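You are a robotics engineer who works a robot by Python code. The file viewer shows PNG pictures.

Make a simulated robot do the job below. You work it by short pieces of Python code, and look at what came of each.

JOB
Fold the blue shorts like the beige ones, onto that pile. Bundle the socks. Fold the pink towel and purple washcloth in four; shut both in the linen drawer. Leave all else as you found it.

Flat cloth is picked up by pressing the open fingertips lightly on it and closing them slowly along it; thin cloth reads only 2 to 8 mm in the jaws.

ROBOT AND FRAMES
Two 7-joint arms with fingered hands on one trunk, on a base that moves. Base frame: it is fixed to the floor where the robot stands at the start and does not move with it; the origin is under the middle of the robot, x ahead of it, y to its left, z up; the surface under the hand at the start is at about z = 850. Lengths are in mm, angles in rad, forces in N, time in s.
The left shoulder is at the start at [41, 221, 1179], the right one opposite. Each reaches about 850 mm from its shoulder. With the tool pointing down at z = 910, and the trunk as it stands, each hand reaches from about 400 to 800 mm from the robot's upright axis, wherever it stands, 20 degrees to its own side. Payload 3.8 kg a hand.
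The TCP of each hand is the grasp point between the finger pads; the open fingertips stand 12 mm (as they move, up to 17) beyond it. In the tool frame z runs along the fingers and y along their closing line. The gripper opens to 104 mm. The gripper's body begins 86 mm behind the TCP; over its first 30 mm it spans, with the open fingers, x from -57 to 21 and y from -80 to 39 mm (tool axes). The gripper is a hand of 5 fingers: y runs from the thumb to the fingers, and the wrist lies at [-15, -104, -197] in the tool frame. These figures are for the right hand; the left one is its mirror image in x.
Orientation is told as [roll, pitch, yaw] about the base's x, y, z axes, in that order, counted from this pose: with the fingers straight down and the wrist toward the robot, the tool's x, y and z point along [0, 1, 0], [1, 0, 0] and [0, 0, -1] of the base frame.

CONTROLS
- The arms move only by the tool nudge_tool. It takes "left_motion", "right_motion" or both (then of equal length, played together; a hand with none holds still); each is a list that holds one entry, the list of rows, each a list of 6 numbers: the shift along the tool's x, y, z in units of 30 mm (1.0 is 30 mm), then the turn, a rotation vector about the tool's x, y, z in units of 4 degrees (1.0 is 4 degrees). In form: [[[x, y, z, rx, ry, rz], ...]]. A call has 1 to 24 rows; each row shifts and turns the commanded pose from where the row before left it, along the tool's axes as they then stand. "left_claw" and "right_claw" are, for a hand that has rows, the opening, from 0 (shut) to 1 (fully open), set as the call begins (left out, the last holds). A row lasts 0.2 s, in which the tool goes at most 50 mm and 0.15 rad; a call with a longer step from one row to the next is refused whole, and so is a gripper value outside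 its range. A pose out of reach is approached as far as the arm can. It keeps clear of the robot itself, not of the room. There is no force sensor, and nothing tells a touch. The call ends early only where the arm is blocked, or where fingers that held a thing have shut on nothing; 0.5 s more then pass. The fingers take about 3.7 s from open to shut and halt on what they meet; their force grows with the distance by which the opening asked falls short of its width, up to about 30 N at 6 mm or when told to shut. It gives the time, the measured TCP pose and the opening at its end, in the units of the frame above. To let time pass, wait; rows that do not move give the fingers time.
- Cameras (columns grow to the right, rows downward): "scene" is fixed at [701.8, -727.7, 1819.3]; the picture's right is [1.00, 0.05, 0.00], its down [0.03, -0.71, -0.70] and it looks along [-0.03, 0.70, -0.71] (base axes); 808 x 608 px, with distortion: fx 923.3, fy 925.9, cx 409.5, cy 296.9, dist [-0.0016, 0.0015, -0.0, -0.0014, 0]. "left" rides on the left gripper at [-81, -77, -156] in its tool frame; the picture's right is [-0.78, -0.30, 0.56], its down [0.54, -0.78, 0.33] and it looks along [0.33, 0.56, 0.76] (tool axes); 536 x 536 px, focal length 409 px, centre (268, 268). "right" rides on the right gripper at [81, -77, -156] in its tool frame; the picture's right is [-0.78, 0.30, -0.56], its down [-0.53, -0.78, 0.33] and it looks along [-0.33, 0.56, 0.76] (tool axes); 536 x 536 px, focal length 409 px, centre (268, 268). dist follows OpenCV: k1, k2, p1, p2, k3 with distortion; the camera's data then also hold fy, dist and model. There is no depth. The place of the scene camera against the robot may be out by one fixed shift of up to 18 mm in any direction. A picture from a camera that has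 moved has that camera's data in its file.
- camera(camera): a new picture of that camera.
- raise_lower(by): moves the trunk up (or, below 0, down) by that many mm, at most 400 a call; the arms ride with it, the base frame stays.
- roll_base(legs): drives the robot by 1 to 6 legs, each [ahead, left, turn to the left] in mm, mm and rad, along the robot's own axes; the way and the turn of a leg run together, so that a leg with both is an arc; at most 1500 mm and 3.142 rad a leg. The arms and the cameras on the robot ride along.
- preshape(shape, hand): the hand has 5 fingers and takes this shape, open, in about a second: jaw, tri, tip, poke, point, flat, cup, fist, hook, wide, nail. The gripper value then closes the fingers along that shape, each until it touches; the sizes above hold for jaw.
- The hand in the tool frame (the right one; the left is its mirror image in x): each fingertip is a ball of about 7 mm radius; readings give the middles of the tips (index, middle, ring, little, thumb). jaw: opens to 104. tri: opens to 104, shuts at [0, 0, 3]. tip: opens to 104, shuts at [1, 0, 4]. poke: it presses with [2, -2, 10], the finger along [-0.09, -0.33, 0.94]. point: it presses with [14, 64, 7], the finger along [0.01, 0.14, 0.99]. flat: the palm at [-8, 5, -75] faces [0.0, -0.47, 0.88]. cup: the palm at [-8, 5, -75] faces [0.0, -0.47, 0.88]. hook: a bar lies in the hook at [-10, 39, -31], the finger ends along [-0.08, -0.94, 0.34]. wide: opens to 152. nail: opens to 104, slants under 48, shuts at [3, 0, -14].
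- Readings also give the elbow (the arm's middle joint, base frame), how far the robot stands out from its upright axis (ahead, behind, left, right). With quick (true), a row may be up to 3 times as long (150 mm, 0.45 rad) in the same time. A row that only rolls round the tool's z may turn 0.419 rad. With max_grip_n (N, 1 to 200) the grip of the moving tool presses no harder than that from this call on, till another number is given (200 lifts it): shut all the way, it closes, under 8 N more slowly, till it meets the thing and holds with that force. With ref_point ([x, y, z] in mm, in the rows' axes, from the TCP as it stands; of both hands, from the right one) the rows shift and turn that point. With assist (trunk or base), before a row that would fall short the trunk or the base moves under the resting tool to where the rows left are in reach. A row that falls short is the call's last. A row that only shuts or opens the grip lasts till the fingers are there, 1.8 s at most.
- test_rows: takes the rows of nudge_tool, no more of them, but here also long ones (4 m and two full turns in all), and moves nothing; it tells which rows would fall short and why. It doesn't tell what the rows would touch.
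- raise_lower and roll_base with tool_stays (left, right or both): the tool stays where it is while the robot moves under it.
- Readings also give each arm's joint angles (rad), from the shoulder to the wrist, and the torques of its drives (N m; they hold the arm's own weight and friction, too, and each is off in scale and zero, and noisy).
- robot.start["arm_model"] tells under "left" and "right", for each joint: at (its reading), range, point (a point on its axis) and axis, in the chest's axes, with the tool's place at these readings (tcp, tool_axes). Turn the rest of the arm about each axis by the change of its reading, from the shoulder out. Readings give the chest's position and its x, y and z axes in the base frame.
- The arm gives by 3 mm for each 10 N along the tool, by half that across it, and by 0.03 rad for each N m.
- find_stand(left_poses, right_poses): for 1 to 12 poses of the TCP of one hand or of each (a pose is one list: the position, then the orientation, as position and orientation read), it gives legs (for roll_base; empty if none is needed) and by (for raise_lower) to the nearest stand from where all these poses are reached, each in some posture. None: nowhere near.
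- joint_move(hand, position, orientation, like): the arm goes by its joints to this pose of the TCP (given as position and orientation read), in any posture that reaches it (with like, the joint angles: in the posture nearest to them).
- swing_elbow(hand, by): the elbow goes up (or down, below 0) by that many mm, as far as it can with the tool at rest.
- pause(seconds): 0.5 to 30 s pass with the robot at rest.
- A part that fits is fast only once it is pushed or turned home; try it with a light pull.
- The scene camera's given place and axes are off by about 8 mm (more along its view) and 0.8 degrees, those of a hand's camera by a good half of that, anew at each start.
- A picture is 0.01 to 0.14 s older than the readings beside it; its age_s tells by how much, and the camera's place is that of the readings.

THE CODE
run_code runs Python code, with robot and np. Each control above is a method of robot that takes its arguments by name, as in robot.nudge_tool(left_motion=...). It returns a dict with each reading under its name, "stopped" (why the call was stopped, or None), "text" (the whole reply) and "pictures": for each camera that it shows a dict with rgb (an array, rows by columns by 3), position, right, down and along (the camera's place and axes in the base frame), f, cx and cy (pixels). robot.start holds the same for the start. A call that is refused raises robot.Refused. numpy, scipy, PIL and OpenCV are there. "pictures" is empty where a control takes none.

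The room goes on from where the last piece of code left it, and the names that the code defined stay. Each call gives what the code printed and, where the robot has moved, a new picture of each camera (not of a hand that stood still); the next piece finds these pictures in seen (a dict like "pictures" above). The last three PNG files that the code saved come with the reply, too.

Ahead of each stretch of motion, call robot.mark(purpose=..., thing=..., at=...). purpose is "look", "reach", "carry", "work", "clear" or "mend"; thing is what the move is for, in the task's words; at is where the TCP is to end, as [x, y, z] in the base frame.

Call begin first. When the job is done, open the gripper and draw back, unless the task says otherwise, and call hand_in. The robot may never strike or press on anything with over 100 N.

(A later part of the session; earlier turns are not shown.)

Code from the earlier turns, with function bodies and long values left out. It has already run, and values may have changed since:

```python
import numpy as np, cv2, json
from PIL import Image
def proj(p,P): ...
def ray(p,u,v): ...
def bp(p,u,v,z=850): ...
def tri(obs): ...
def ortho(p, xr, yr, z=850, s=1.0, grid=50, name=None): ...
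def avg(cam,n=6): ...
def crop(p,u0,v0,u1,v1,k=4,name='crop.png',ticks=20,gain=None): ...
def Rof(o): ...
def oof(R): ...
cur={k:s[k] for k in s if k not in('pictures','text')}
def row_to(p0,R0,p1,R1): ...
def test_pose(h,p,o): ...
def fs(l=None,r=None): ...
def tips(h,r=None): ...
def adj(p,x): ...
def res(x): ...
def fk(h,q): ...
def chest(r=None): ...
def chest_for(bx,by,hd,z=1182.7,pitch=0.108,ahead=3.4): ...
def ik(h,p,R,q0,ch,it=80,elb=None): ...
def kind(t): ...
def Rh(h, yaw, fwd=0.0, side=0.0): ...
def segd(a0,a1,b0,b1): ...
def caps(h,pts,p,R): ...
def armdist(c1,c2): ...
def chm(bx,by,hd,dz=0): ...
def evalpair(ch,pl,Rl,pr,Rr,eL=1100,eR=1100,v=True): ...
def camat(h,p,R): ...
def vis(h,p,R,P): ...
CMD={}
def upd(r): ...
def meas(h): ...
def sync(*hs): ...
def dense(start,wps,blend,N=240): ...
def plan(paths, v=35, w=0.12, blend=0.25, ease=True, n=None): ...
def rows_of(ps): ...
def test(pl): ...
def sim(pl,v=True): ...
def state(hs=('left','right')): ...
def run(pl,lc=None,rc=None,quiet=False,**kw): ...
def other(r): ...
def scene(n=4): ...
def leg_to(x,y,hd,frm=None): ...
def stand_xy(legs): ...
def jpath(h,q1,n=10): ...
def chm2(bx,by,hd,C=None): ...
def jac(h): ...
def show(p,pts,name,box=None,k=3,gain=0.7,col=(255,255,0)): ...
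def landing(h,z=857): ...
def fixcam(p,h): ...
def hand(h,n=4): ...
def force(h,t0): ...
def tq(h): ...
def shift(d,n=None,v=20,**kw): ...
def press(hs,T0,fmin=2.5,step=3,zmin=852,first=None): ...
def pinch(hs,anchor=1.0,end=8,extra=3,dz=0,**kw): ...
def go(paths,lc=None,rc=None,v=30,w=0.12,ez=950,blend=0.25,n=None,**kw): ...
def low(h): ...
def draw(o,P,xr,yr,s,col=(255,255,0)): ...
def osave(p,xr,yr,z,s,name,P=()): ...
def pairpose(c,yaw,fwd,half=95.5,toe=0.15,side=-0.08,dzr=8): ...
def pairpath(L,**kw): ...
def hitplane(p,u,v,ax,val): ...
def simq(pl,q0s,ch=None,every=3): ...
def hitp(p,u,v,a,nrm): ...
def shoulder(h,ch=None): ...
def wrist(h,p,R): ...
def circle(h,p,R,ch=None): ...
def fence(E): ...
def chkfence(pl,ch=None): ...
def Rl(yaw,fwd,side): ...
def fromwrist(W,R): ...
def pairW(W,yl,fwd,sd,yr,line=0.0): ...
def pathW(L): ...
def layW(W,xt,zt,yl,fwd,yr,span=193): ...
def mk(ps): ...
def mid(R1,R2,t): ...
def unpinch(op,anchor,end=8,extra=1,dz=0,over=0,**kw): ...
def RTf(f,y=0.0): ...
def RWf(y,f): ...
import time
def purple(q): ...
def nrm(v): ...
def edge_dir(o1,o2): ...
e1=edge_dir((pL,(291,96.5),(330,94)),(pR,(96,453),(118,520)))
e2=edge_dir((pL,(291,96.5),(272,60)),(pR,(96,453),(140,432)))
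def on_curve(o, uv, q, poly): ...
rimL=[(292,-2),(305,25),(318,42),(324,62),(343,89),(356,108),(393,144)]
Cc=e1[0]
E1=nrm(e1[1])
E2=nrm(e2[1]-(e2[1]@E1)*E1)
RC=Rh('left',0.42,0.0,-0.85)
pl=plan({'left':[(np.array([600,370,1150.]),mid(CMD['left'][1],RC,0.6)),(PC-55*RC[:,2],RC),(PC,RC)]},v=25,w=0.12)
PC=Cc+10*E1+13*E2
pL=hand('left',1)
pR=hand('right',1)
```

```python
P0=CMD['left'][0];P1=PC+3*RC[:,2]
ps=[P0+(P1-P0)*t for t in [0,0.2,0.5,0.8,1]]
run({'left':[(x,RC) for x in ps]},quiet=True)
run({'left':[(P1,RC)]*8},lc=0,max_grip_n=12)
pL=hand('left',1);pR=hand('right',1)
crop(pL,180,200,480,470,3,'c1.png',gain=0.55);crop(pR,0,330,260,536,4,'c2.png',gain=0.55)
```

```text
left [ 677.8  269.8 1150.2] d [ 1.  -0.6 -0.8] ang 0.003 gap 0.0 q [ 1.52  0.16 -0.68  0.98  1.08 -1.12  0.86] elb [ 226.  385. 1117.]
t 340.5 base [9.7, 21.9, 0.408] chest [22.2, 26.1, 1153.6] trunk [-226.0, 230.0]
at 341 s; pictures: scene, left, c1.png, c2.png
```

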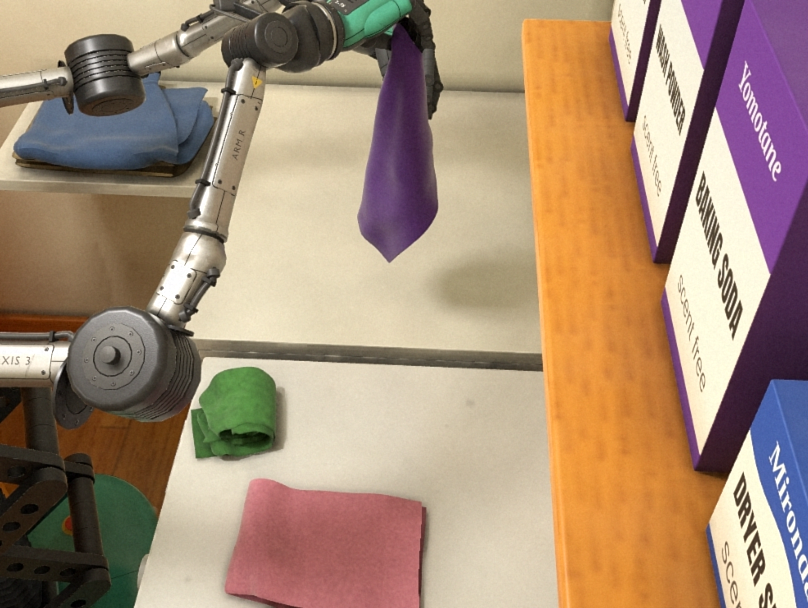

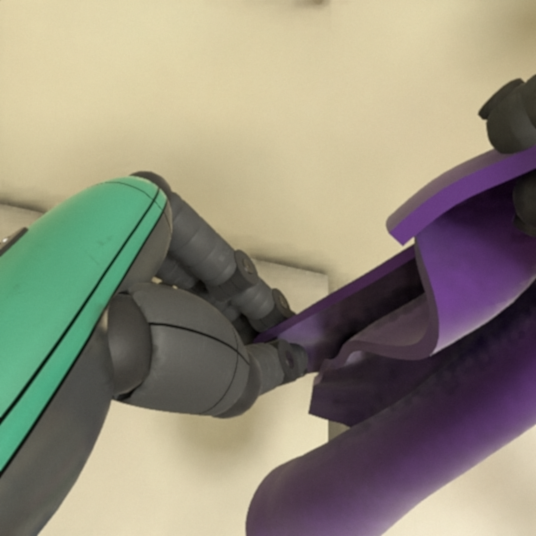

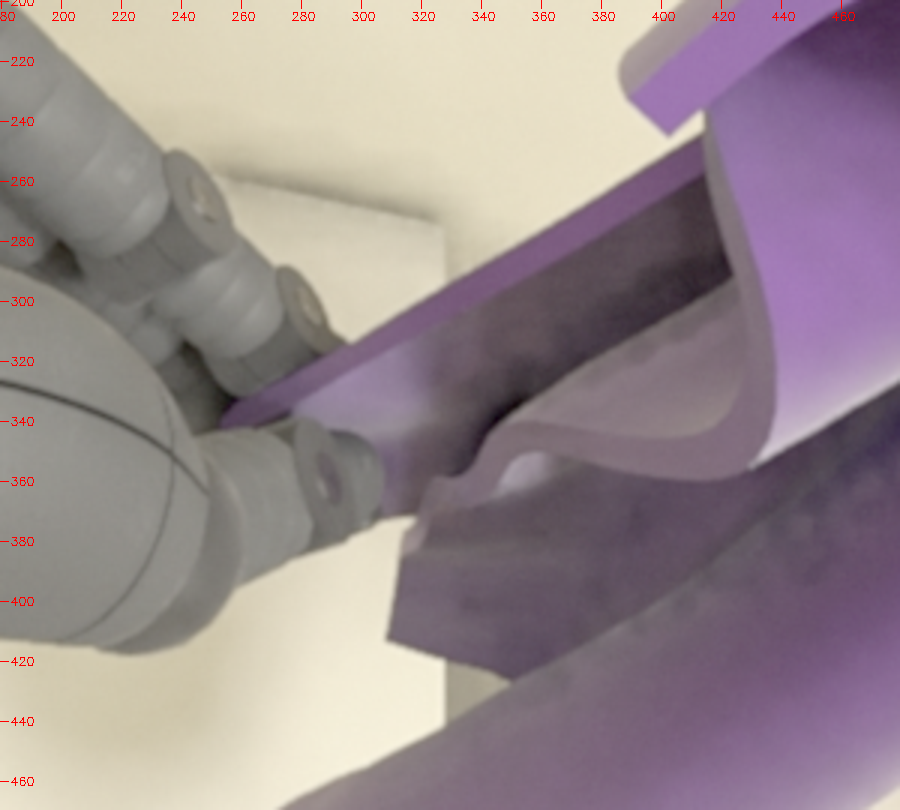

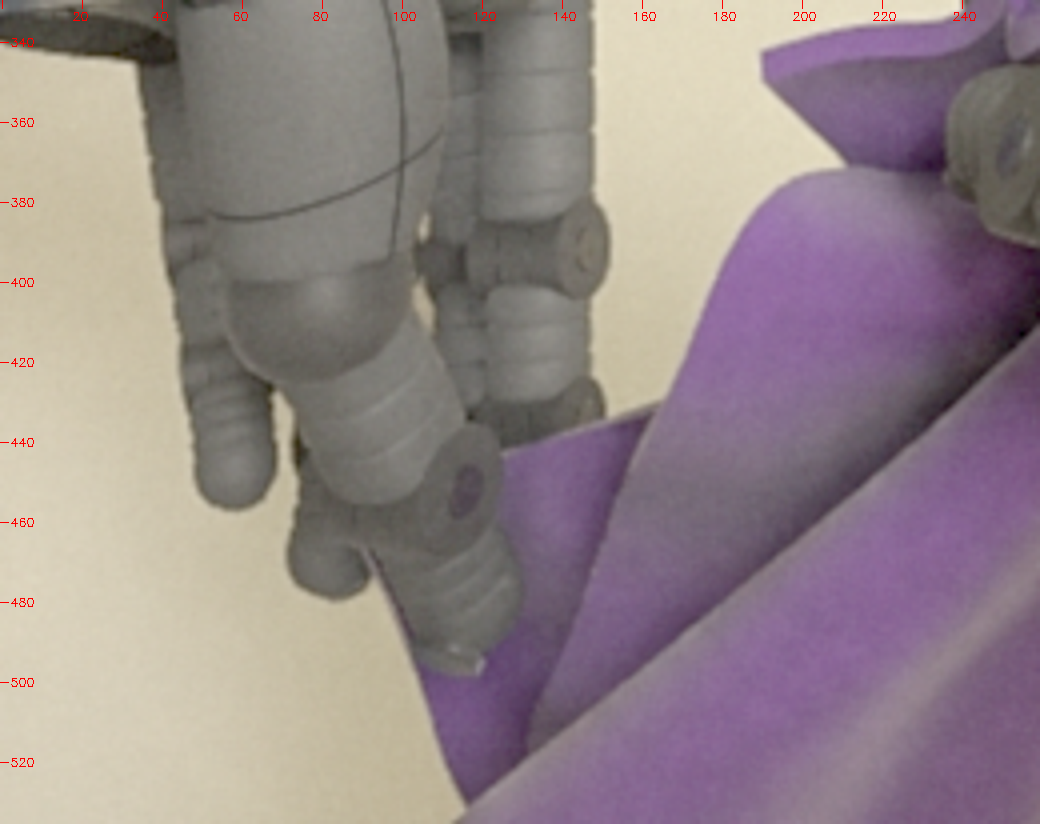

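```python
Pc=np.array([[x,y,z] for z in [870,920,960,1000,1050] for x,y in [(580,340),(650,350),(620,300),(620,400)]],float)
ch=chest();out=[]
for pos in [(600,200,1020),(620,220,1050),(580,220,1000),(640,200,1000)]:
  for yaw in [0.7,1.0,1.3]:
    for f in [0.1,0.4,0.7]:
      for sd in [0,-0.5]:
        R=Rh('right',yaw,f,sd);ok,z=vis('right',np.array(pos,float),R,Pc)
        if ok.sum()<17: continue
        q,e,a,pts=ik('right',np.array(pos,float),R,cur['right_joint angles'],ch,elb=1100)
        out.append((int(ok.sum()),pos,yaw,f,sd,round(e),q.round(2),pts[3].round()))
for o in sorted(out,key=lambda o:-o[0])[:25]: print(o)
RL2=Rh('left',0.4,0.15,-0.45)
pl=plan({'left':[(np.array([620,370,1195.]),RL2)],'right':[(np.array([665,255,1240.]),CMD['right'][1])]},v=18)
r=simq(pl,{});print([round(np.linalg.norm(a[0]-b[0])) for a,b in zip(pl['left'],pl['right'])]);test(pl)
```

```text
(20, (600, 200, 1020), 0.7, 0.1, -0.5, 0, array([ 1.44,  0.77, -1.13,  1.59,  1.43, -0.94,  0.6 ]), array([ 424., -242., 1100.]))
(20, (600, 200, 1020), 0.7, 0.4, -0.5, 0, array([ 1.42,  0.93, -1.26,  1.78,  1.25, -0.54,  0.69]), array([ 409., -283., 1100.]))
(20, (600, 200, 1020), 0.7, 0.7, -0.5, 0, array([ 1.4 ,  1.01, -1.39,  1.87,  0.44, -0.19,  1.34]), array([ 397., -305., 1097.]))
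(20, (600, 200, 1020), 1.0, 0.1, 0, 0, array([ 1.46,  0.63, -1.07,  1.6 ,  1.16, -1.2 ,  0.3 ]), array([ 433., -203., 1100.]))
(20, (600, 200, 1020), 1.0, 0.1, -0.5, 0, array([ 1.46,  0.67, -1.1 ,  1.35,  1.75, -1.06,  0.09]), array([ 431., -214., 1100.]))
(20, (600, 200, 1020), 1.0, 0.4, 0, 0, array([ 1.44,  0.84, -1.2 ,  1.82,  1.01, -0.8 ,  0.48]), array([ 418., -261., 1100.]))
(20, (600, 200, 1020), 1.0, 0.4, -0.5, 0, array([ 1.44,  0.85, -1.24,  1.54,  1.98, -0.65, -0.14]), array([ 417., -263., 1100.]))
(20, (600, 200, 1020), 1.0, 0.7, 0, 0, array([ 1.42,  0.98, -1.36,  1.94,  0.46, -0.43,  0.98]), array([ 402., -296., 1100.]))
(20, (600, 200, 1020), 1.0, 0.7, -0.5, 0, array([ 1.43,  0.95, -1.39,  1.62,  2.65, -0.34, -0.9 ]), array([ 406., -288., 1099.]))
(20, (600, 200, 1020), 1.3, 0.1, 0, 0, array([ 1.46,  0.61, -1.04,  1.47,  1.41, -1.18, -0.13]), array([ 433., -198., 1100.]))
(20, (600, 200, 1020), 1.3, 0.4, 0, 0, array([ 1.43,  0.83, -1.17,  1.66,  1.55, -0.74, -0.17]), array([ 419., -258., 1100.]))
(20, (600, 200, 1020), 1.3, 0.7, 0, 0, array([ 1.42,  0.97, -1.33,  1.75,  1.88, -0.28, -0.49]), array([ 404., -294., 1100.]))
(20, (620, 220, 1050), 0.7, 0.1, 0, 0, array([ 1.47,  0.46, -0.99,  1.51,  0.89, -1.4 ,  0.57]), array([ 436., -154., 1100.]))
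(20, (620, 220, 1050), 0.7, 0.1, -0.5, 0, array([ 1.46,  0.64, -1.03,  1.44,  1.4 , -1.05,  0.54]), array([ 432., -205., 1100.]))
(20, (620, 220, 1050), 0.7, 0.4, -0.5, 0, array([ 1.44,  0.82, -1.18,  1.66,  1.31, -0.63,  0.6 ]), array([ 420., -254., 1100.]))
(20, (620, 220, 1050), 0.7, 0.7, -0.5, 0, array([ 1.43,  0.92, -1.33,  1.77,  0.81, -0.23,  0.98]), array([ 409., -282., 1100.]))
(20, (620, 220, 1050), 1.0, 0.1, 0, 0, array([ 1.47,  0.49, -0.95,  1.44,  1.11, -1.29,  0.2 ]), array([ 436., -162., 1100.]))
(20, (620, 220, 1050), 1.0, 0.1, -0.5, 0, array([ 1.46,  0.52, -0.94,  1.17,  1.64, -1.19,  0.06]), array([ 436., -171., 1100.]))
(20, (620, 220, 1050), 1.0, 0.4, 0, 0, array([ 1.45,  0.73, -1.12,  1.69,  1.06, -0.87,  0.38]), array([ 427., -230., 1100.]))
(20, (620, 220, 1050), 1.0, 0.4, -0.5, 0, array([ 1.45,  0.73, -1.14,  1.4 ,  1.91, -0.76, -0.12]), array([ 427., -230., 1100.]))
(20, (620, 220, 1050), 1.0, 0.7, -0.5, 0, array([ 1.45,  0.85, -1.31,  1.5 ,  2.47, -0.41, -0.71]), array([ 417., -262., 1100.]))
(20, (620, 220, 1050), 1.3, 0.1, 0, 0, array([ 1.47,  0.45, -0.89,  1.3 ,  1.32, -1.3 , -0.21]), array([ 436., -153., 1100.]))
(20, (620, 220, 1050), 1.3, 0.4, 0, 0, array([ 1.45,  0.71, -1.08,  1.52,  1.54, -0.84, -0.21]), array([ 429., -224., 1100.]))
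(20, (620, 220, 1050), 1.3, 0.7, 0, 0, array([ 1.44,  0.87, -1.25,  1.63,  1.84, -0.38, -0.45]), array([ 416., -267., 1100.]))
(20, (580, 220, 1000), 0.7, 0.1, -0.5, 0, array([ 1.46,  0.76, -1.22,  1.64,  1.37, -0.87,  0.7 ]), array([ 426., -237., 1100.]))
left 0 [ 677.  270. 1151.] e0 [ 1.52  0.16 -0.68  0.99  1.08 -1.12  0.86] elb [ 226.  385. 1116.] ext 574
left 3 [ 660.  301. 1164.] e0 [ 1.56  0.22 -0.7   1.04  1.06 -1.2   0.81] elb [ 218.  401. 1128.] ext 568
left 6 [ 637.  340. 1182.] e0 [ 1.62  0.3  -0.73  1.09  1.03 -1.29  0.74] elb [ 206.  419. 1144.] ext 561
left 9 [ 620.  370. 1195.] e0 [ 1.66  0.35 -0.76  1.12  1.01 -1.35  0.67] elb [ 197.  431. 1155.] ext 557
right 0 [ 650.  240. 1285.] e0 [ 1.78  0.6  -1.05  1.54  0.9  -0.91  0.62] elb [ 436. -191. 1181.] ext 488
right 3 [ 655.  245. 1271.] e0 [ 1.76  0.59 -1.06  1.54  0.88 -0.88  0.63] elb [ 437. -190. 1175.] ext 488
right 6 [ 660.  250. 1254.] e0 [ 1.73  0.59 -1.07  1.53  0.84 -0.85  0.65] elb [ 438. -188. 1166.] ext 489
right 9 [ 665.  255. 1240.] e0 [ 1.7   0.58 -1.08  1.53  0.82 -0.83  0.66] elb [ 438. -187. 1160.] ext 490
gap 33
[140, 135, 128, 121, 117, 115, 117, 122, 128, 131]
9 rows: every row is in reach
at 341 s; pictures: scene
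```

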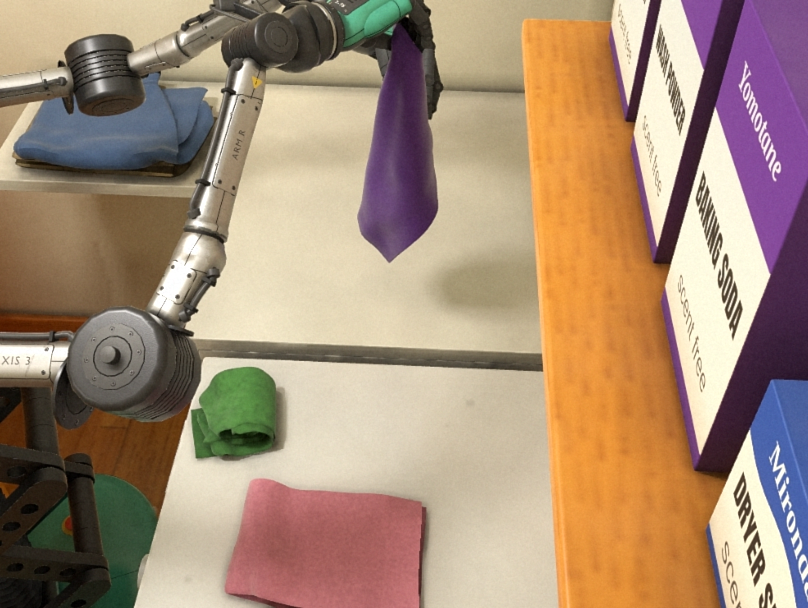

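```python
robot.mark(purpose='work',thing='washcloth, spread it out',at=[620,370,1200])
RL2=Rh('left',0.4,0.15,-0.45);RR2=Rh('right',0.8,0.55,-0.3)
pl=plan({'left':[(np.array([620,372,1200.]),RL2)],'right':[(np.array([660,252,1232.]),RR2)]},v=18)
r=sim(pl);print([round(np.linalg.norm(a[0]-b[0])) for a,b in zip(pl['left'],pl['right'])])
if test(pl): run(pl)
robot.mark(purpose='reach',thing='washcloth corner',at=[600,200,1030])
RR3=Rh('right',0.8,0.25,-0.5);Pa=CMD['right'][0]
pl=plan({'right':[(Pa+[-2,-25,5],RR2),(np.array([635,185,1180.]),mid(RR2,RR3,0.4)),(np.array([600,190,1035.]),RR3)]},v=26)
pl['right']=[pl['right'][0]]*5+pl['right']
sim(pl)
if test(pl): run(pl,rc=40)
time.sleep(2)
p=scene(1);pR=hand('right',1);pL=hand('left',1)
crop(p,280,0,480,240,4,'c1.png',gain=0.55)
Image.fromarray(np.clip(255*(pR['rgb']/255.)**0.6,0,255).astype(np.uint8)).resize((1072,1072),Image.BICUBIC).save('c.png')
```

```text
left maxerr 0 min elbow z 1116 end q [ 1.67  0.35 -0.75  1.1   1.01 -1.35  0.66] elbow [ 198.  430. 1159.] ext 559
right maxerr 0 min elbow z 1165 end q [ 1.71  0.54 -0.99  1.31  1.31 -0.9   0.36] elbow [ 439. -174. 1165.] ext 528
arm gap 33
[140, 135, 126, 118, 113, 112, 114, 119, 126, 130]
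9 rows: every row is in reach
left [ 621.5  370.5 1198.8] d [ 1.5 -1.5 -1.2] ang 0.007 gap 0.0 q [ 1.66  0.34 -0.74  1.1   1.   -1.35  0.66] elb [ 199.  428. 1157.]
right [ 661.   252.7 1231.6] d [ 1.   0.7 -0.4] ang 0.007 gap 0.0 q [ 1.7   0.53 -0.98  1.3   1.31 -0.91  0.35] elb [ 439. -172. 1163.]
t 342.8 base [9.7, 21.9, 0.408] chest [22.1, 25.9, 1153.6] trunk [-226.0, 230.0]
right maxerr 0 min elbow z 1081 end q [ 1.32  0.82 -0.99  1.64  1.49 -0.87  0.39] elbow [ 415. -259. 1081.] ext 466
17 rows: every row is in reach
right [ 600.8  189.8 1034.2] d [ 0.8 -0.2 -0.8] ang 0.007 gap 40.3 q [ 1.33  0.82 -1.    1.64  1.49 -0.86  0.4 ] elb [ 414. -260. 1083.]
t 347.5 base [9.7, 21.9, 0.408] chest [22.2, 25.7, 1154.2] trunk [-226.0, 230.0]
at 350 s; pictures: scene, right, left, c1.png, c.png
```

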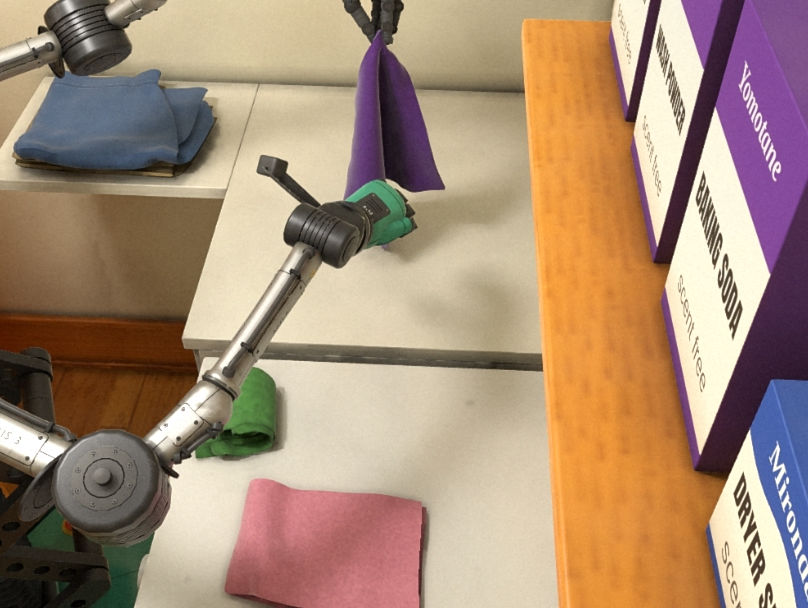

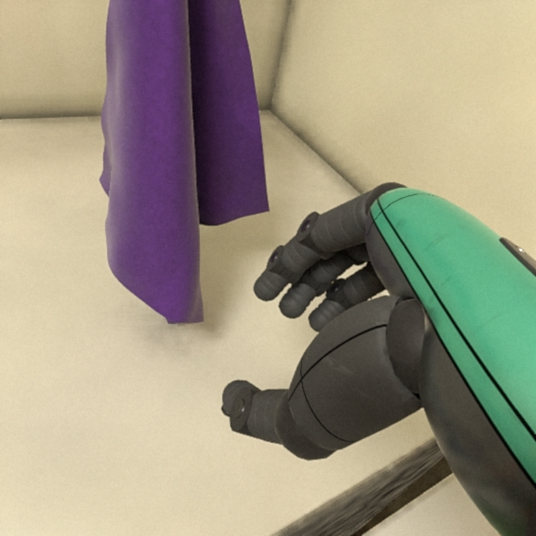

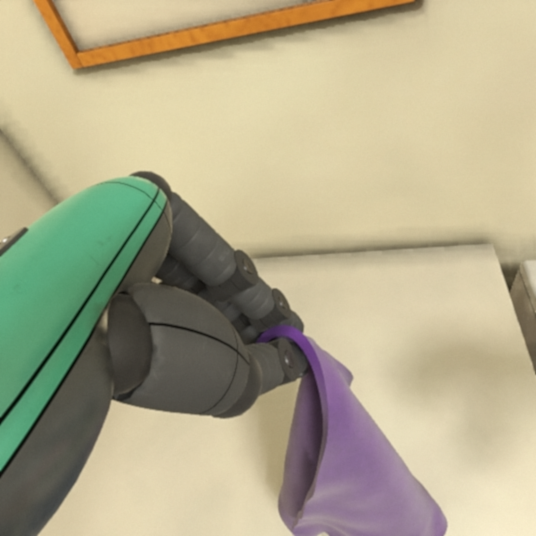

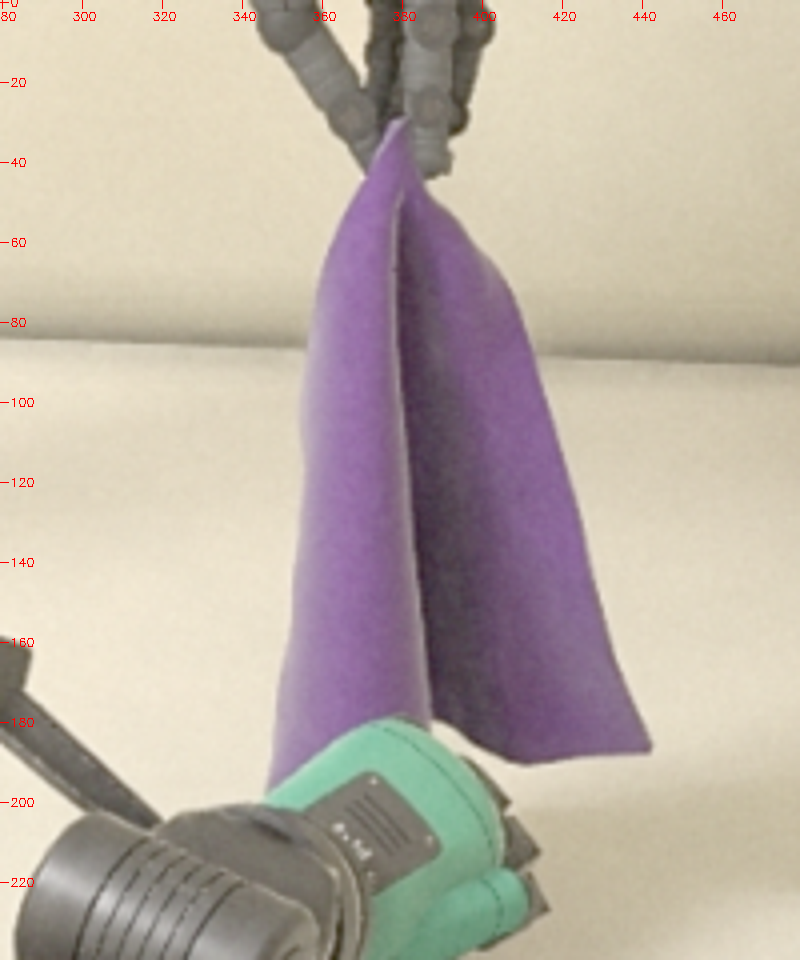

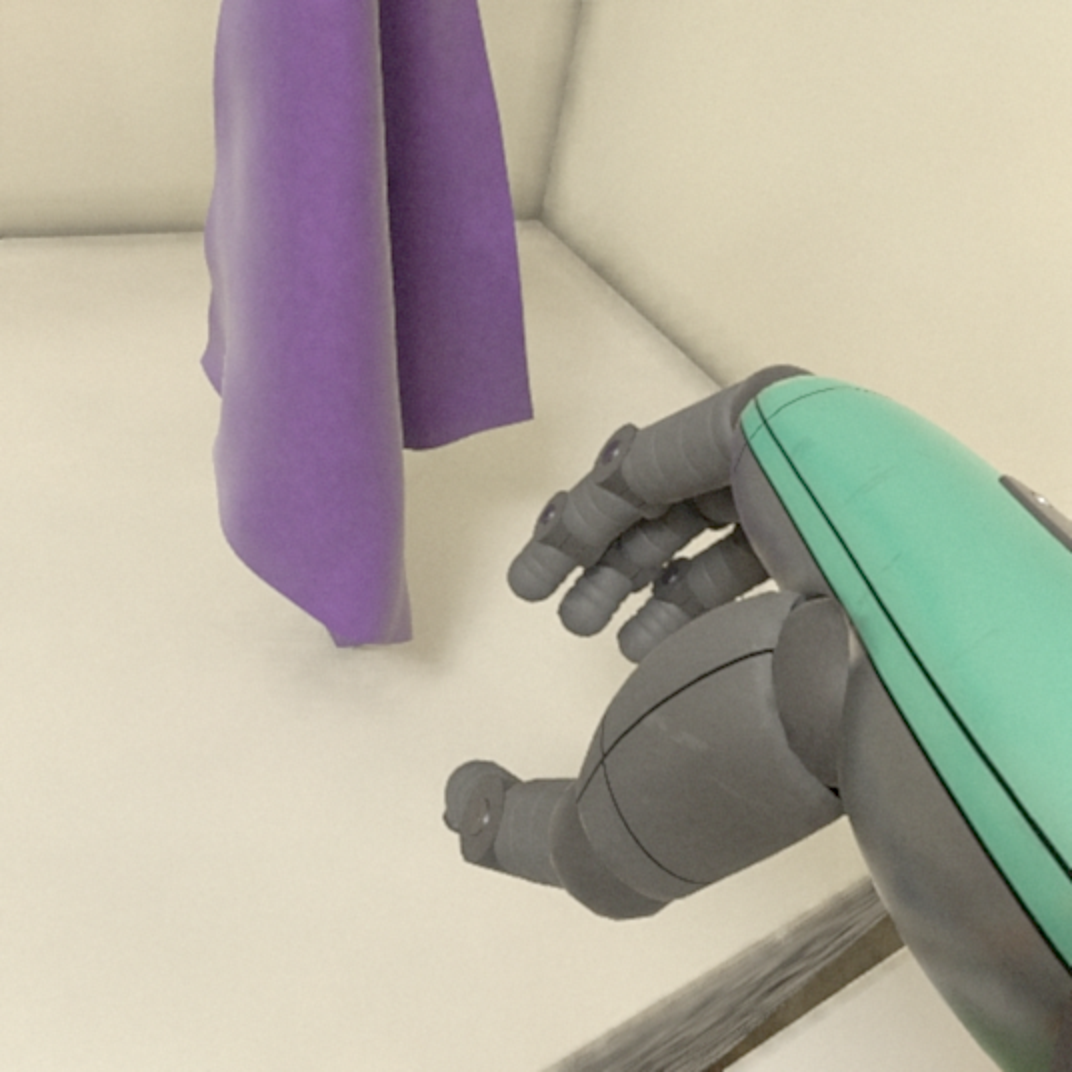

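```python
p=scene(4);pR=hand('right',4);pL=hand('left',4)
crop(p,400,140,460,200,10,'c1.png',gain=0.55);crop(pR,190,120,290,240,7,'c2.png',gain=0.55)
f1=edge_dir((p,(442,187),(415,190)),(pR,(266.5,209.5),(222,223)));f2=edge_dir((p,(442,187),(431,153)),(pR,(266.5,209.5),(260,140)))
print(f1,f2,tri([(p,442,187),(pR,266.5,209.5)]),np.linalg.norm(f1[0]-meas('left')[0]))
print(nrm(np.cross(f1[1],f2[1])),f1[1]@f2[1]);print(proj(pL,f1[0]))
```

```text
(array([704.7, 351.1, 971.9]), array([-0.9 ,  0.25, -0.37]), 5) (array([704.7, 351.1, 971.9]), array([-0.28,  0.01,  0.96]), 38) (array([704.7, 351.1, 971.9]), array([2.1, 2.1])) 242.6947053398571
[0.244 0.968 0.061] -0.10069999999999993
(array([349.905, 379.475]), np.float64(404.2679677511125))
at 353 s; pictures: c1.png, c2.png
```

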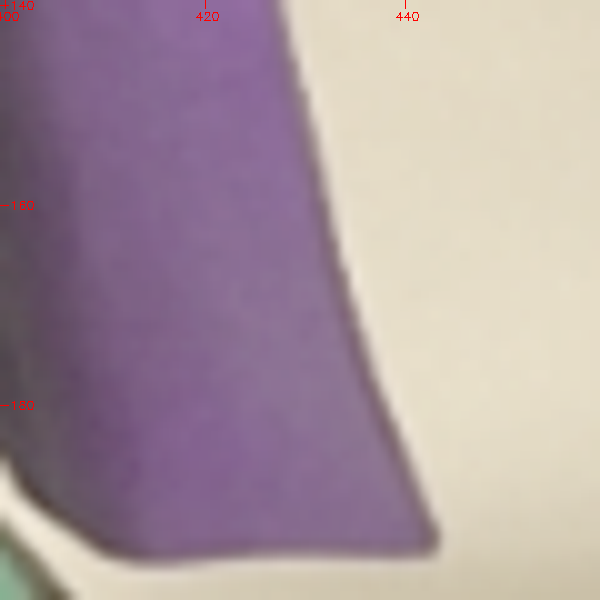

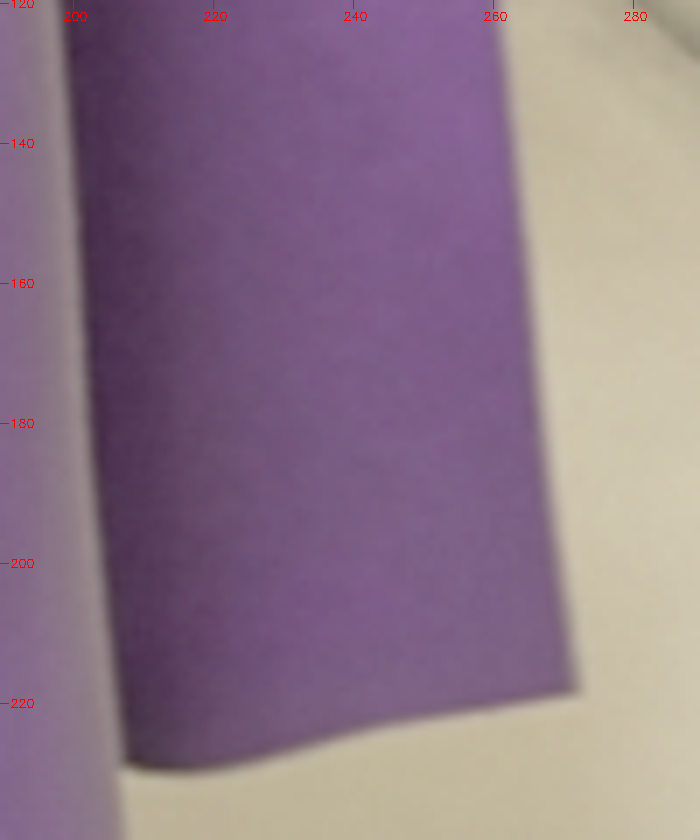

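```python
RL3=Rh('left',-0.3,0.2,-0.3)
ok=go({'left':[(np.array([590,372,1210.]),mid(RL2,RL3,0.5)),(np.array([560,372,1196.]),RL3)]},v=10,w=0.07)
time.sleep(2.2)
p=scene(1);pR=hand('right',1);pL=hand('left',1)
crop(p,260,0,460,240,4,'c1.png',gain=0.55)
Image.fromarray(np.clip(255*(pR['rgb']/255.)**0.6,0,255).astype(np.uint8)).resize((1072,1072),Image.BICUBIC).save('c.png')
```

```text
left maxerr 0 min elbow z 1157 end q [ 1.65  0.38 -0.6   1.    1.39 -1.52 -0.12] elbow [ 190.  439. 1157.] ext 573
12 rows: every row is in reach
left [ 560.9  370.9 1194.8] d [ 0.9 -1.1 -1.2] ang 0.004 gap 0.0 q [ 1.65  0.38 -0.61  1.    1.41 -1.51 -0.12] elb [ 189.  440. 1156.]
t 357.7 base [9.7, 21.9, 0.408] chest [22.2, 26.0, 1153.8] trunk [-226.0, 230.0]
at 359 s; pictures: scene, left, c1.png, c.png
```

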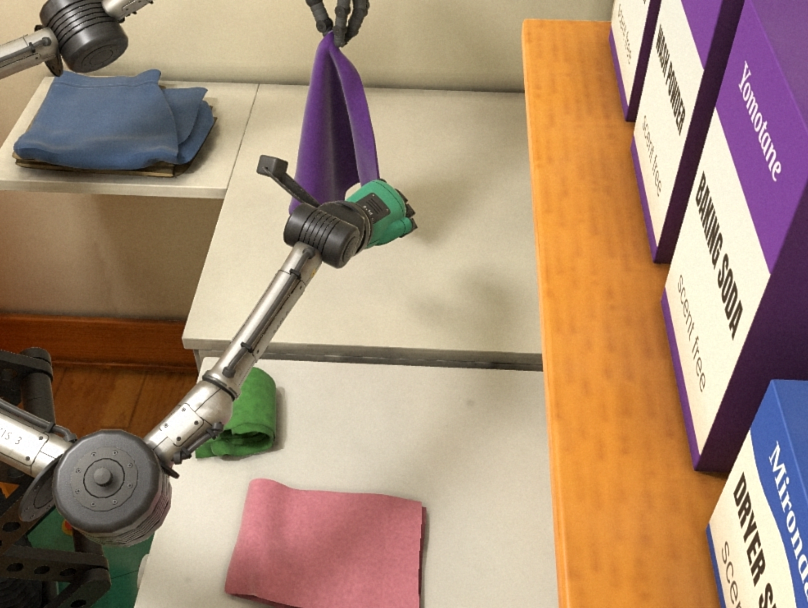

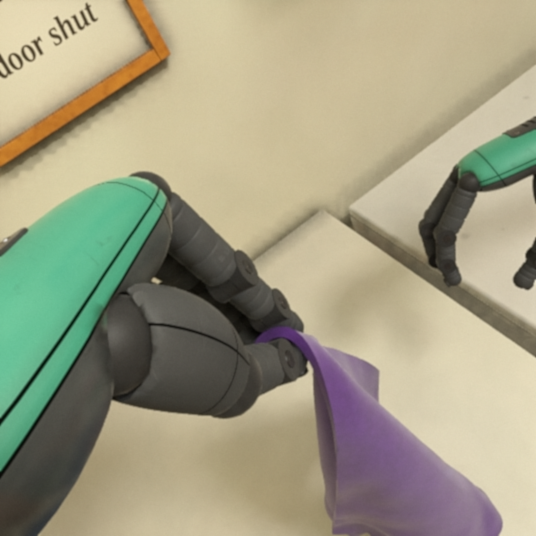

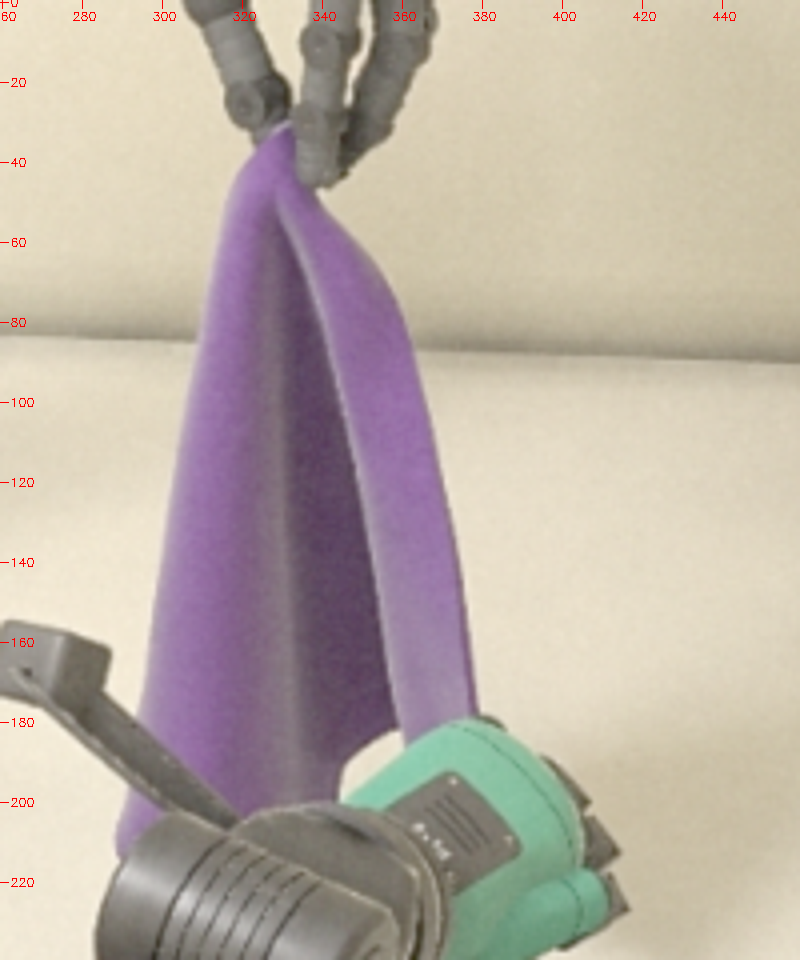

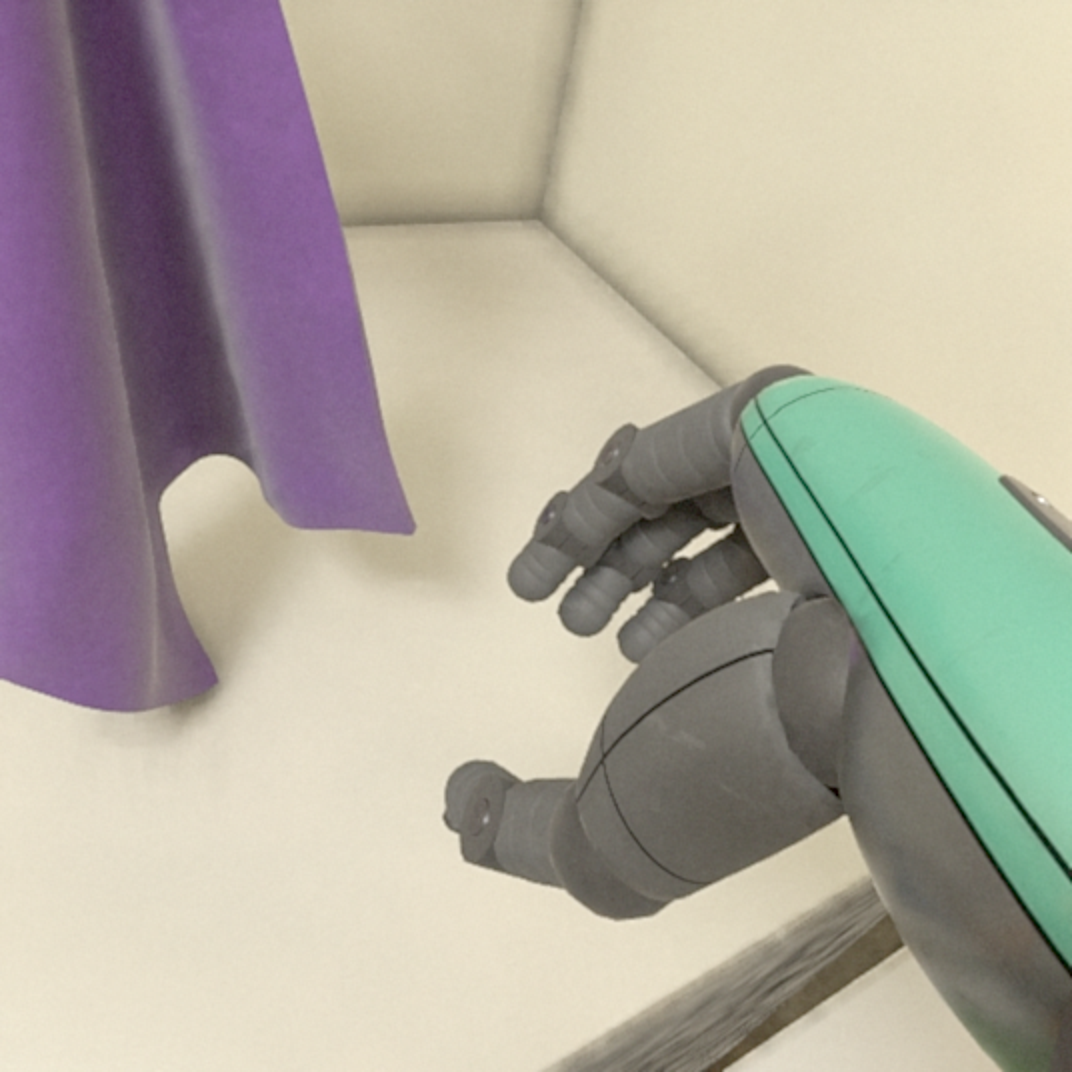

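```python
def Dobs():
    pR=hand('right',1);pL=hand('left',1)
    m=purple(pR);m[:200]=0;m[:,250:]=0;ys,xs=np.nonzero(m);k=np.argmax(xs+0.5*ys);a=(xs[k]+.5,ys[k]+.5)
    m=purple(pL);m[385:]=0;ys,xs=np.nonzero(m);k=np.argmax(xs-0.7*ys);b=(xs[k]+.5,ys[k]-.5)
    return pR,pL,a,b
for i in range(4):
    pR,pL,a,b=Dobs();print(a,b,tri([(pR,*a),(pL,*b)]));time.sleep(0.3)
crop(pL,300,320,420,440,8,'c1.png',gain=0.9)
f1=edge_dir((pR,a,(a[0]-50,a[1]-3)),(pL,b,(b[0],b[1]+28)));f2=edge_dir((pR,a,(a[0]-17,a[1]-62)),(pL,b,(b[0]-33,b[1]-17)))
print(f1,f2,nrm(np.cross(f1[1],f2[1])),f1[1]@f2[1])
```

```text
(np.float64(206.5), np.float64(264.5)) (np.float64(375.5), np.float64(369.5)) (array([626.4, 306.2, 968.8]), array([0.2, 0.2]))
(np.float64(206.5), np.float64(264.5)) (np.float64(375.5), np.float64(369.5)) (array([626.4, 306.2, 968.8]), array([0.2, 0.2]))
(np.float64(206.5), np.float64(264.5)) (np.float64(374.5), np.float64(368.5)) (array([627.1, 306.4, 968.9]), array([0.5, 0.5]))
(np.float64(205.5), np.float64(265.5)) (np.float64(375.5), np.float64(369.5)) (array([626.1, 306.2, 968.2]), array([0.3, 0.3]))
(array([626.1, 306.2, 968.2]), array([-0.67,  0.66, -0.33]), 40) (array([626.1, 306.2, 968.2]), array([-0.21,  0.26,  0.94]), 56) [ 0.71   0.703 -0.036] 0.002100000000000025
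at 359 s; pictures: c1.png
```

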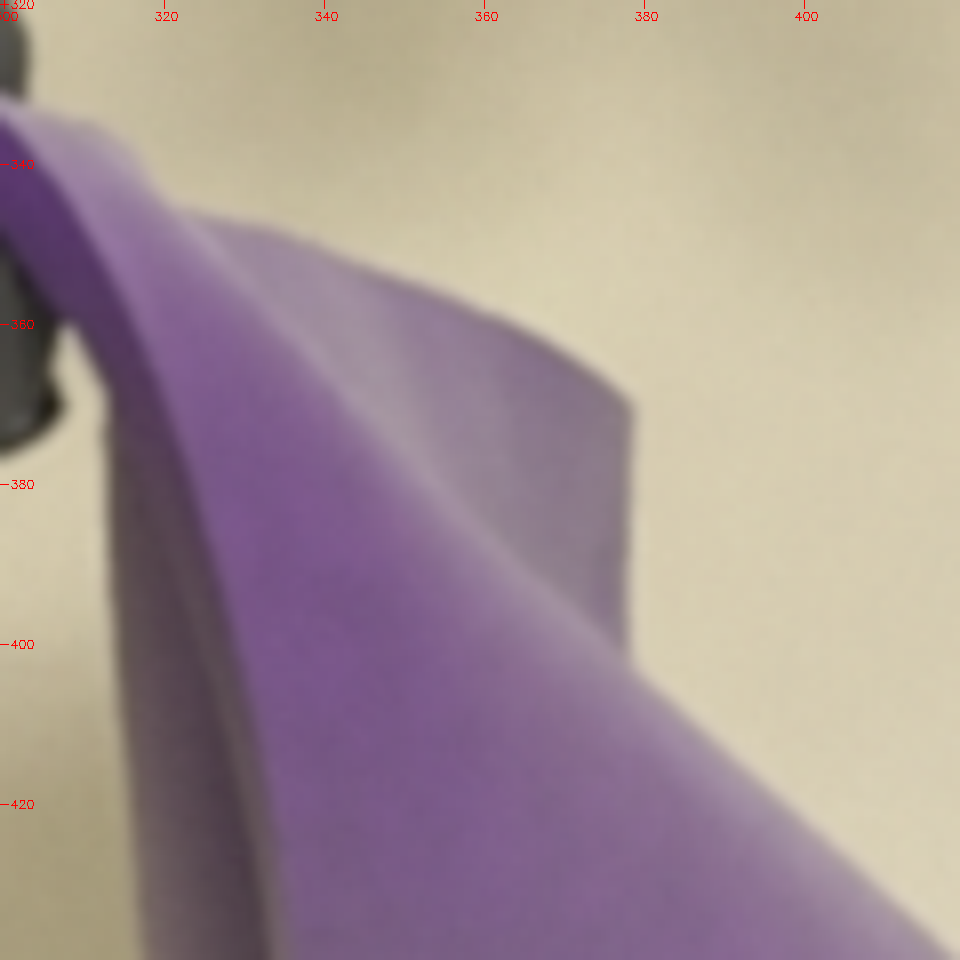

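```python
Dc=f1[0];E1=nrm(f1[1]);E2=nrm(f2[1]);PD=Dc+11*E1+14*E2
RD=Rh('right',0.7,0.05,-0.95)
robot.mark(purpose='reach',thing='washcloth corner',at=[round(float(v)) for v in PD])
go({'right':[(PD-65*RD[:,2],mid(CMD['right'][1],RD,0.9)),(PD-30*RD[:,2],RD)]},v=22,w=0.1,rc=34)
pR=hand('right',1);pL=hand('left',1)
show(pR,[Dc,PD],'c1.png',box=(100,200,360,450),k=4,gain=0.55);show(pL,[Dc,PD]+list(tips('right')),'c2.png',box=(300,260,500,450),k=5,gain=0.7)
```

```text
right maxerr 0 min elbow z 1057 end q [ 1.32  0.37 -0.95  0.98  1.79 -0.87  0.23] elbow [ 423. -132. 1057.] ext 575
8 rows: every row is in reach
right [631.5 297.2 995.2] d [ 0.7 -0.7  0. ] ang 0.007 gap 33.1 q [ 1.32  0.38 -0.96  0.99  1.78 -0.87  0.24] elb [ 424. -134. 1057.]
t 362.0 base [9.7, 21.9, 0.408] chest [22.3, 26.2, 1152.9] trunk [-226.0, 230.0]
at 362 s; pictures: scene, right, c1.png, c2.png
```

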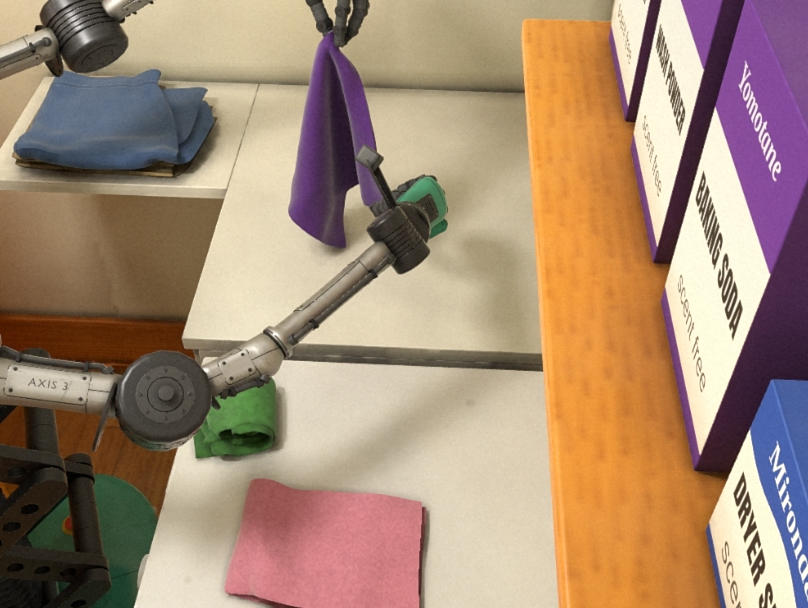

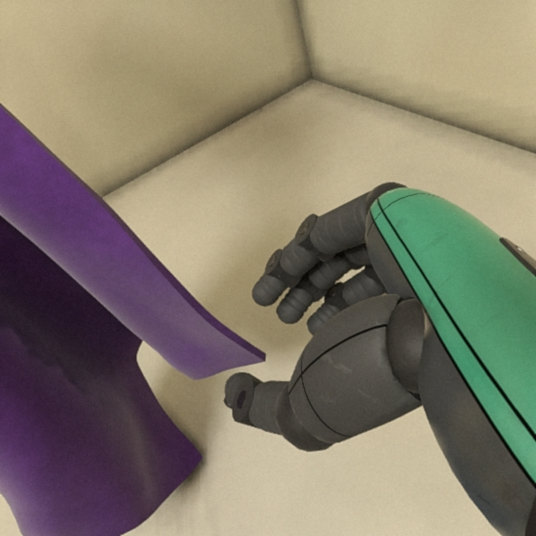

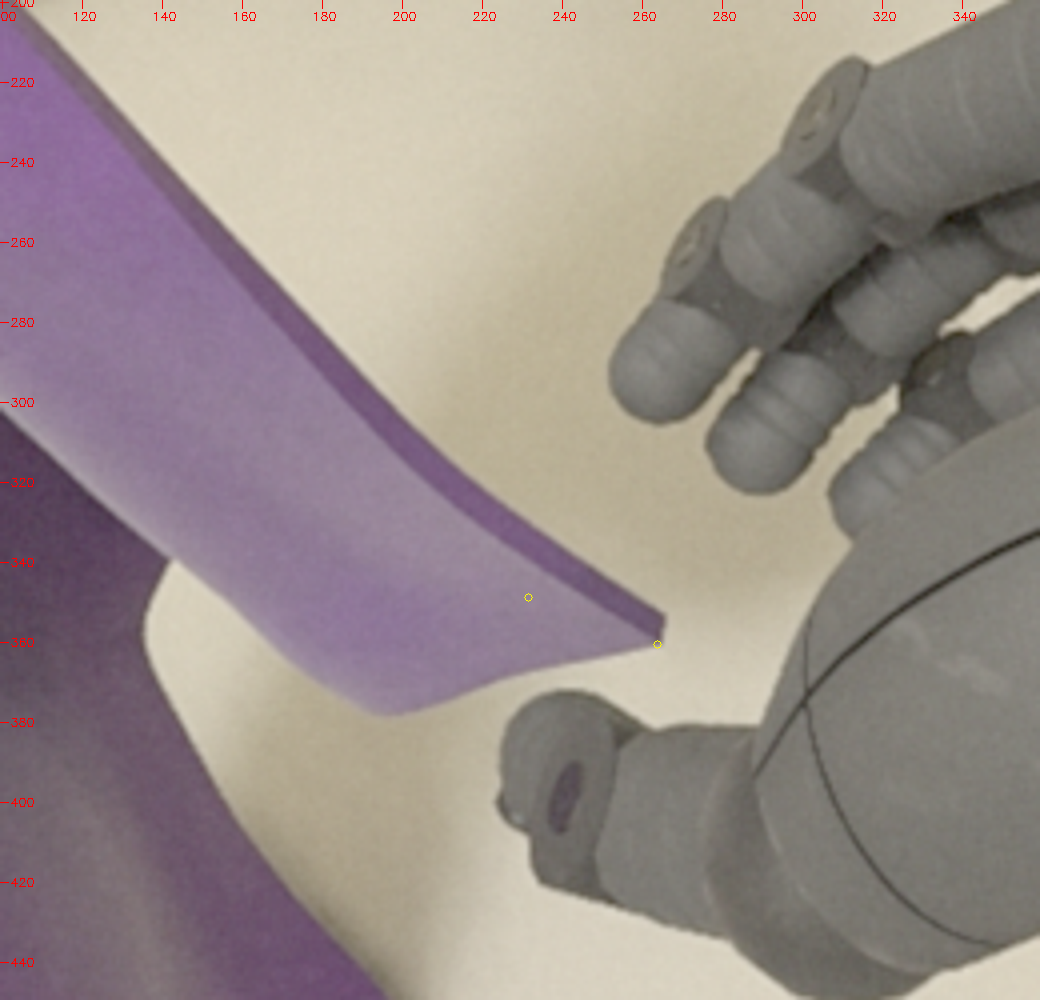

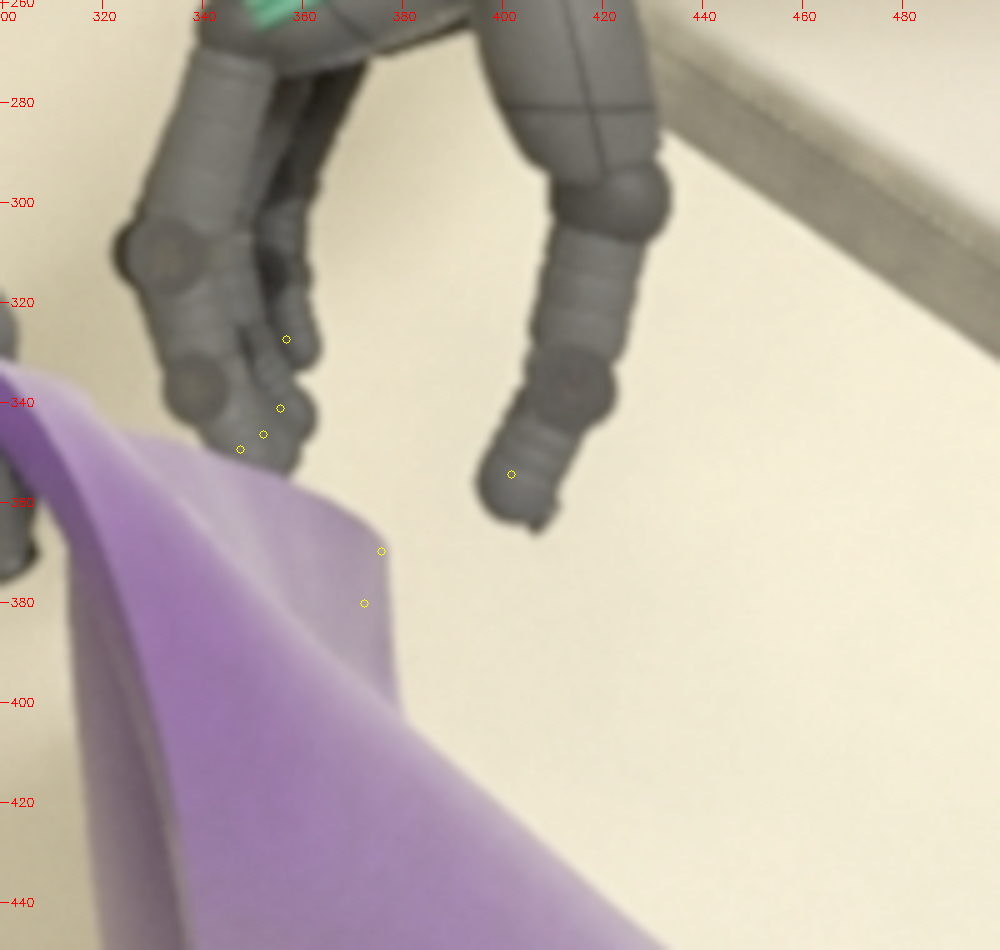

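```python
P0=CMD['right'][0];P1=PD
ps=[P0+(P1-P0)*t for t in [0,0.25,0.6,0.9,1]]
run({'right':[(x,RD) for x in ps]},quiet=True)
run({'right':[(P1,RD)]*8},rc=0,max_grip_n=12)
print(np.linalg.norm(meas('left')[0]-meas('right')[0]))
pR=hand('right',1);crop(pR,130,220,380,450,4,'c1.png',gain=0.55)
PHI=0.4;fv=np.array([np.cos(PHI),np.sin(PHI),0]);lv=np.array([-np.sin(PHI),np.cos(PHI),0]);O=np.array([560,330,0.])
def two(s,z,RLx,RRx,half=112): 
    c=O+s*fv+[0,0,z];return (c+half*lv,RLx),(c-half*lv+[0,0,6],RRx)
RLh=Rh('left',-0.4,0.35,-0.3);RRh=Rh('right',0.5,0.15,-0.2)
a,b=two(15,1125,RLh,RRh)
La,Ra=CMD['left'][0],CMD['right'][0]
pl=plan({'left':[((La+a[0])/2+[0,0,10],mid(CMD['left'][1],RLh,0.5)),a],'right':[(np.array([640,262,1040.]),mid(RD,RRh,0.5)),b]},v=22,w=0.1)
r=simq(pl,{});print([round(np.linalg.norm(a[0]-b[0])) for a,b in zip(pl['left'],pl['right'])]);test(pl)
```

```text
right [616.3 316.3 977.5] d [ 0.5 -0.8 -0.2] ang 0.006 gap 0.0 q [ 1.29  0.35 -0.97  1.01  1.75 -0.82  0.27] elb [ 420. -127. 1048.]
t 366.5 base [9.7, 21.9, 0.408] chest [22.3, 26.2, 1152.9] trunk [-226.0, 230.0]
230.8946296473783
left 0 [ 560.  372. 1196.] e0 [ 1.66  0.38 -0.61  1.    1.41 -1.52 -0.12] elb [ 190.  440. 1157.] ext 573
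left 3 [ 552.  391. 1182.] e0 [ 1.59  0.43 -0.58  1.04  1.44 -1.5  -0.19] elb [ 178.  452. 1139.] ext 567
left 6 [ 541.  415. 1158.] e0 [ 1.5   0.5  -0.52  1.09  1.5  -1.48 -0.28] elb [ 162.  465. 1117.] ext 561
left 9 [ 532.  436. 1130.] e0 [ 1.4   0.54 -0.47  1.11  1.55 -1.45 -0.39] elb [ 147.  473. 1094.] ext 558
left 10 [ 530.  439. 1125.] e0 [ 1.39  0.55 -0.47  1.11  1.56 -1.45 -0.41] elb [ 145.  474. 1091.] ext 558
right 0 [616. 317. 978.] e0 [ 1.29  0.34 -0.97  1.    1.76 -0.82  0.26] elb [ 420. -125. 1047.] ext 572
right 3 [ 629.  286. 1013.] e0 [ 1.42  0.48 -1.09  1.19  1.55 -0.85  0.53] elb [ 433. -158. 1084.] ext 546
right 6 [ 633.  254. 1065.] e0 [ 1.61  0.56 -1.2   1.36  1.31 -1.01  0.77] elb [ 439. -177. 1132.] ext 519
right 9 [ 620.  236. 1122.] e0 [ 1.79  0.54 -1.26  1.46  1.17 -1.23  0.9 ] elb [ 438. -173. 1178.] ext 502
right 10 [ 617.  233. 1131.] e0 [ 1.82  0.54 -1.27  1.47  1.15 -1.27  0.91] elb [ 437. -171. 1185.] ext 500
gap 135
[232, 226, 219, 213, 211, 209, 207, 207, 211, 219, 224]
10 rows: every row is in reach
at 367 s; pictures: scene, right, c1.png
```

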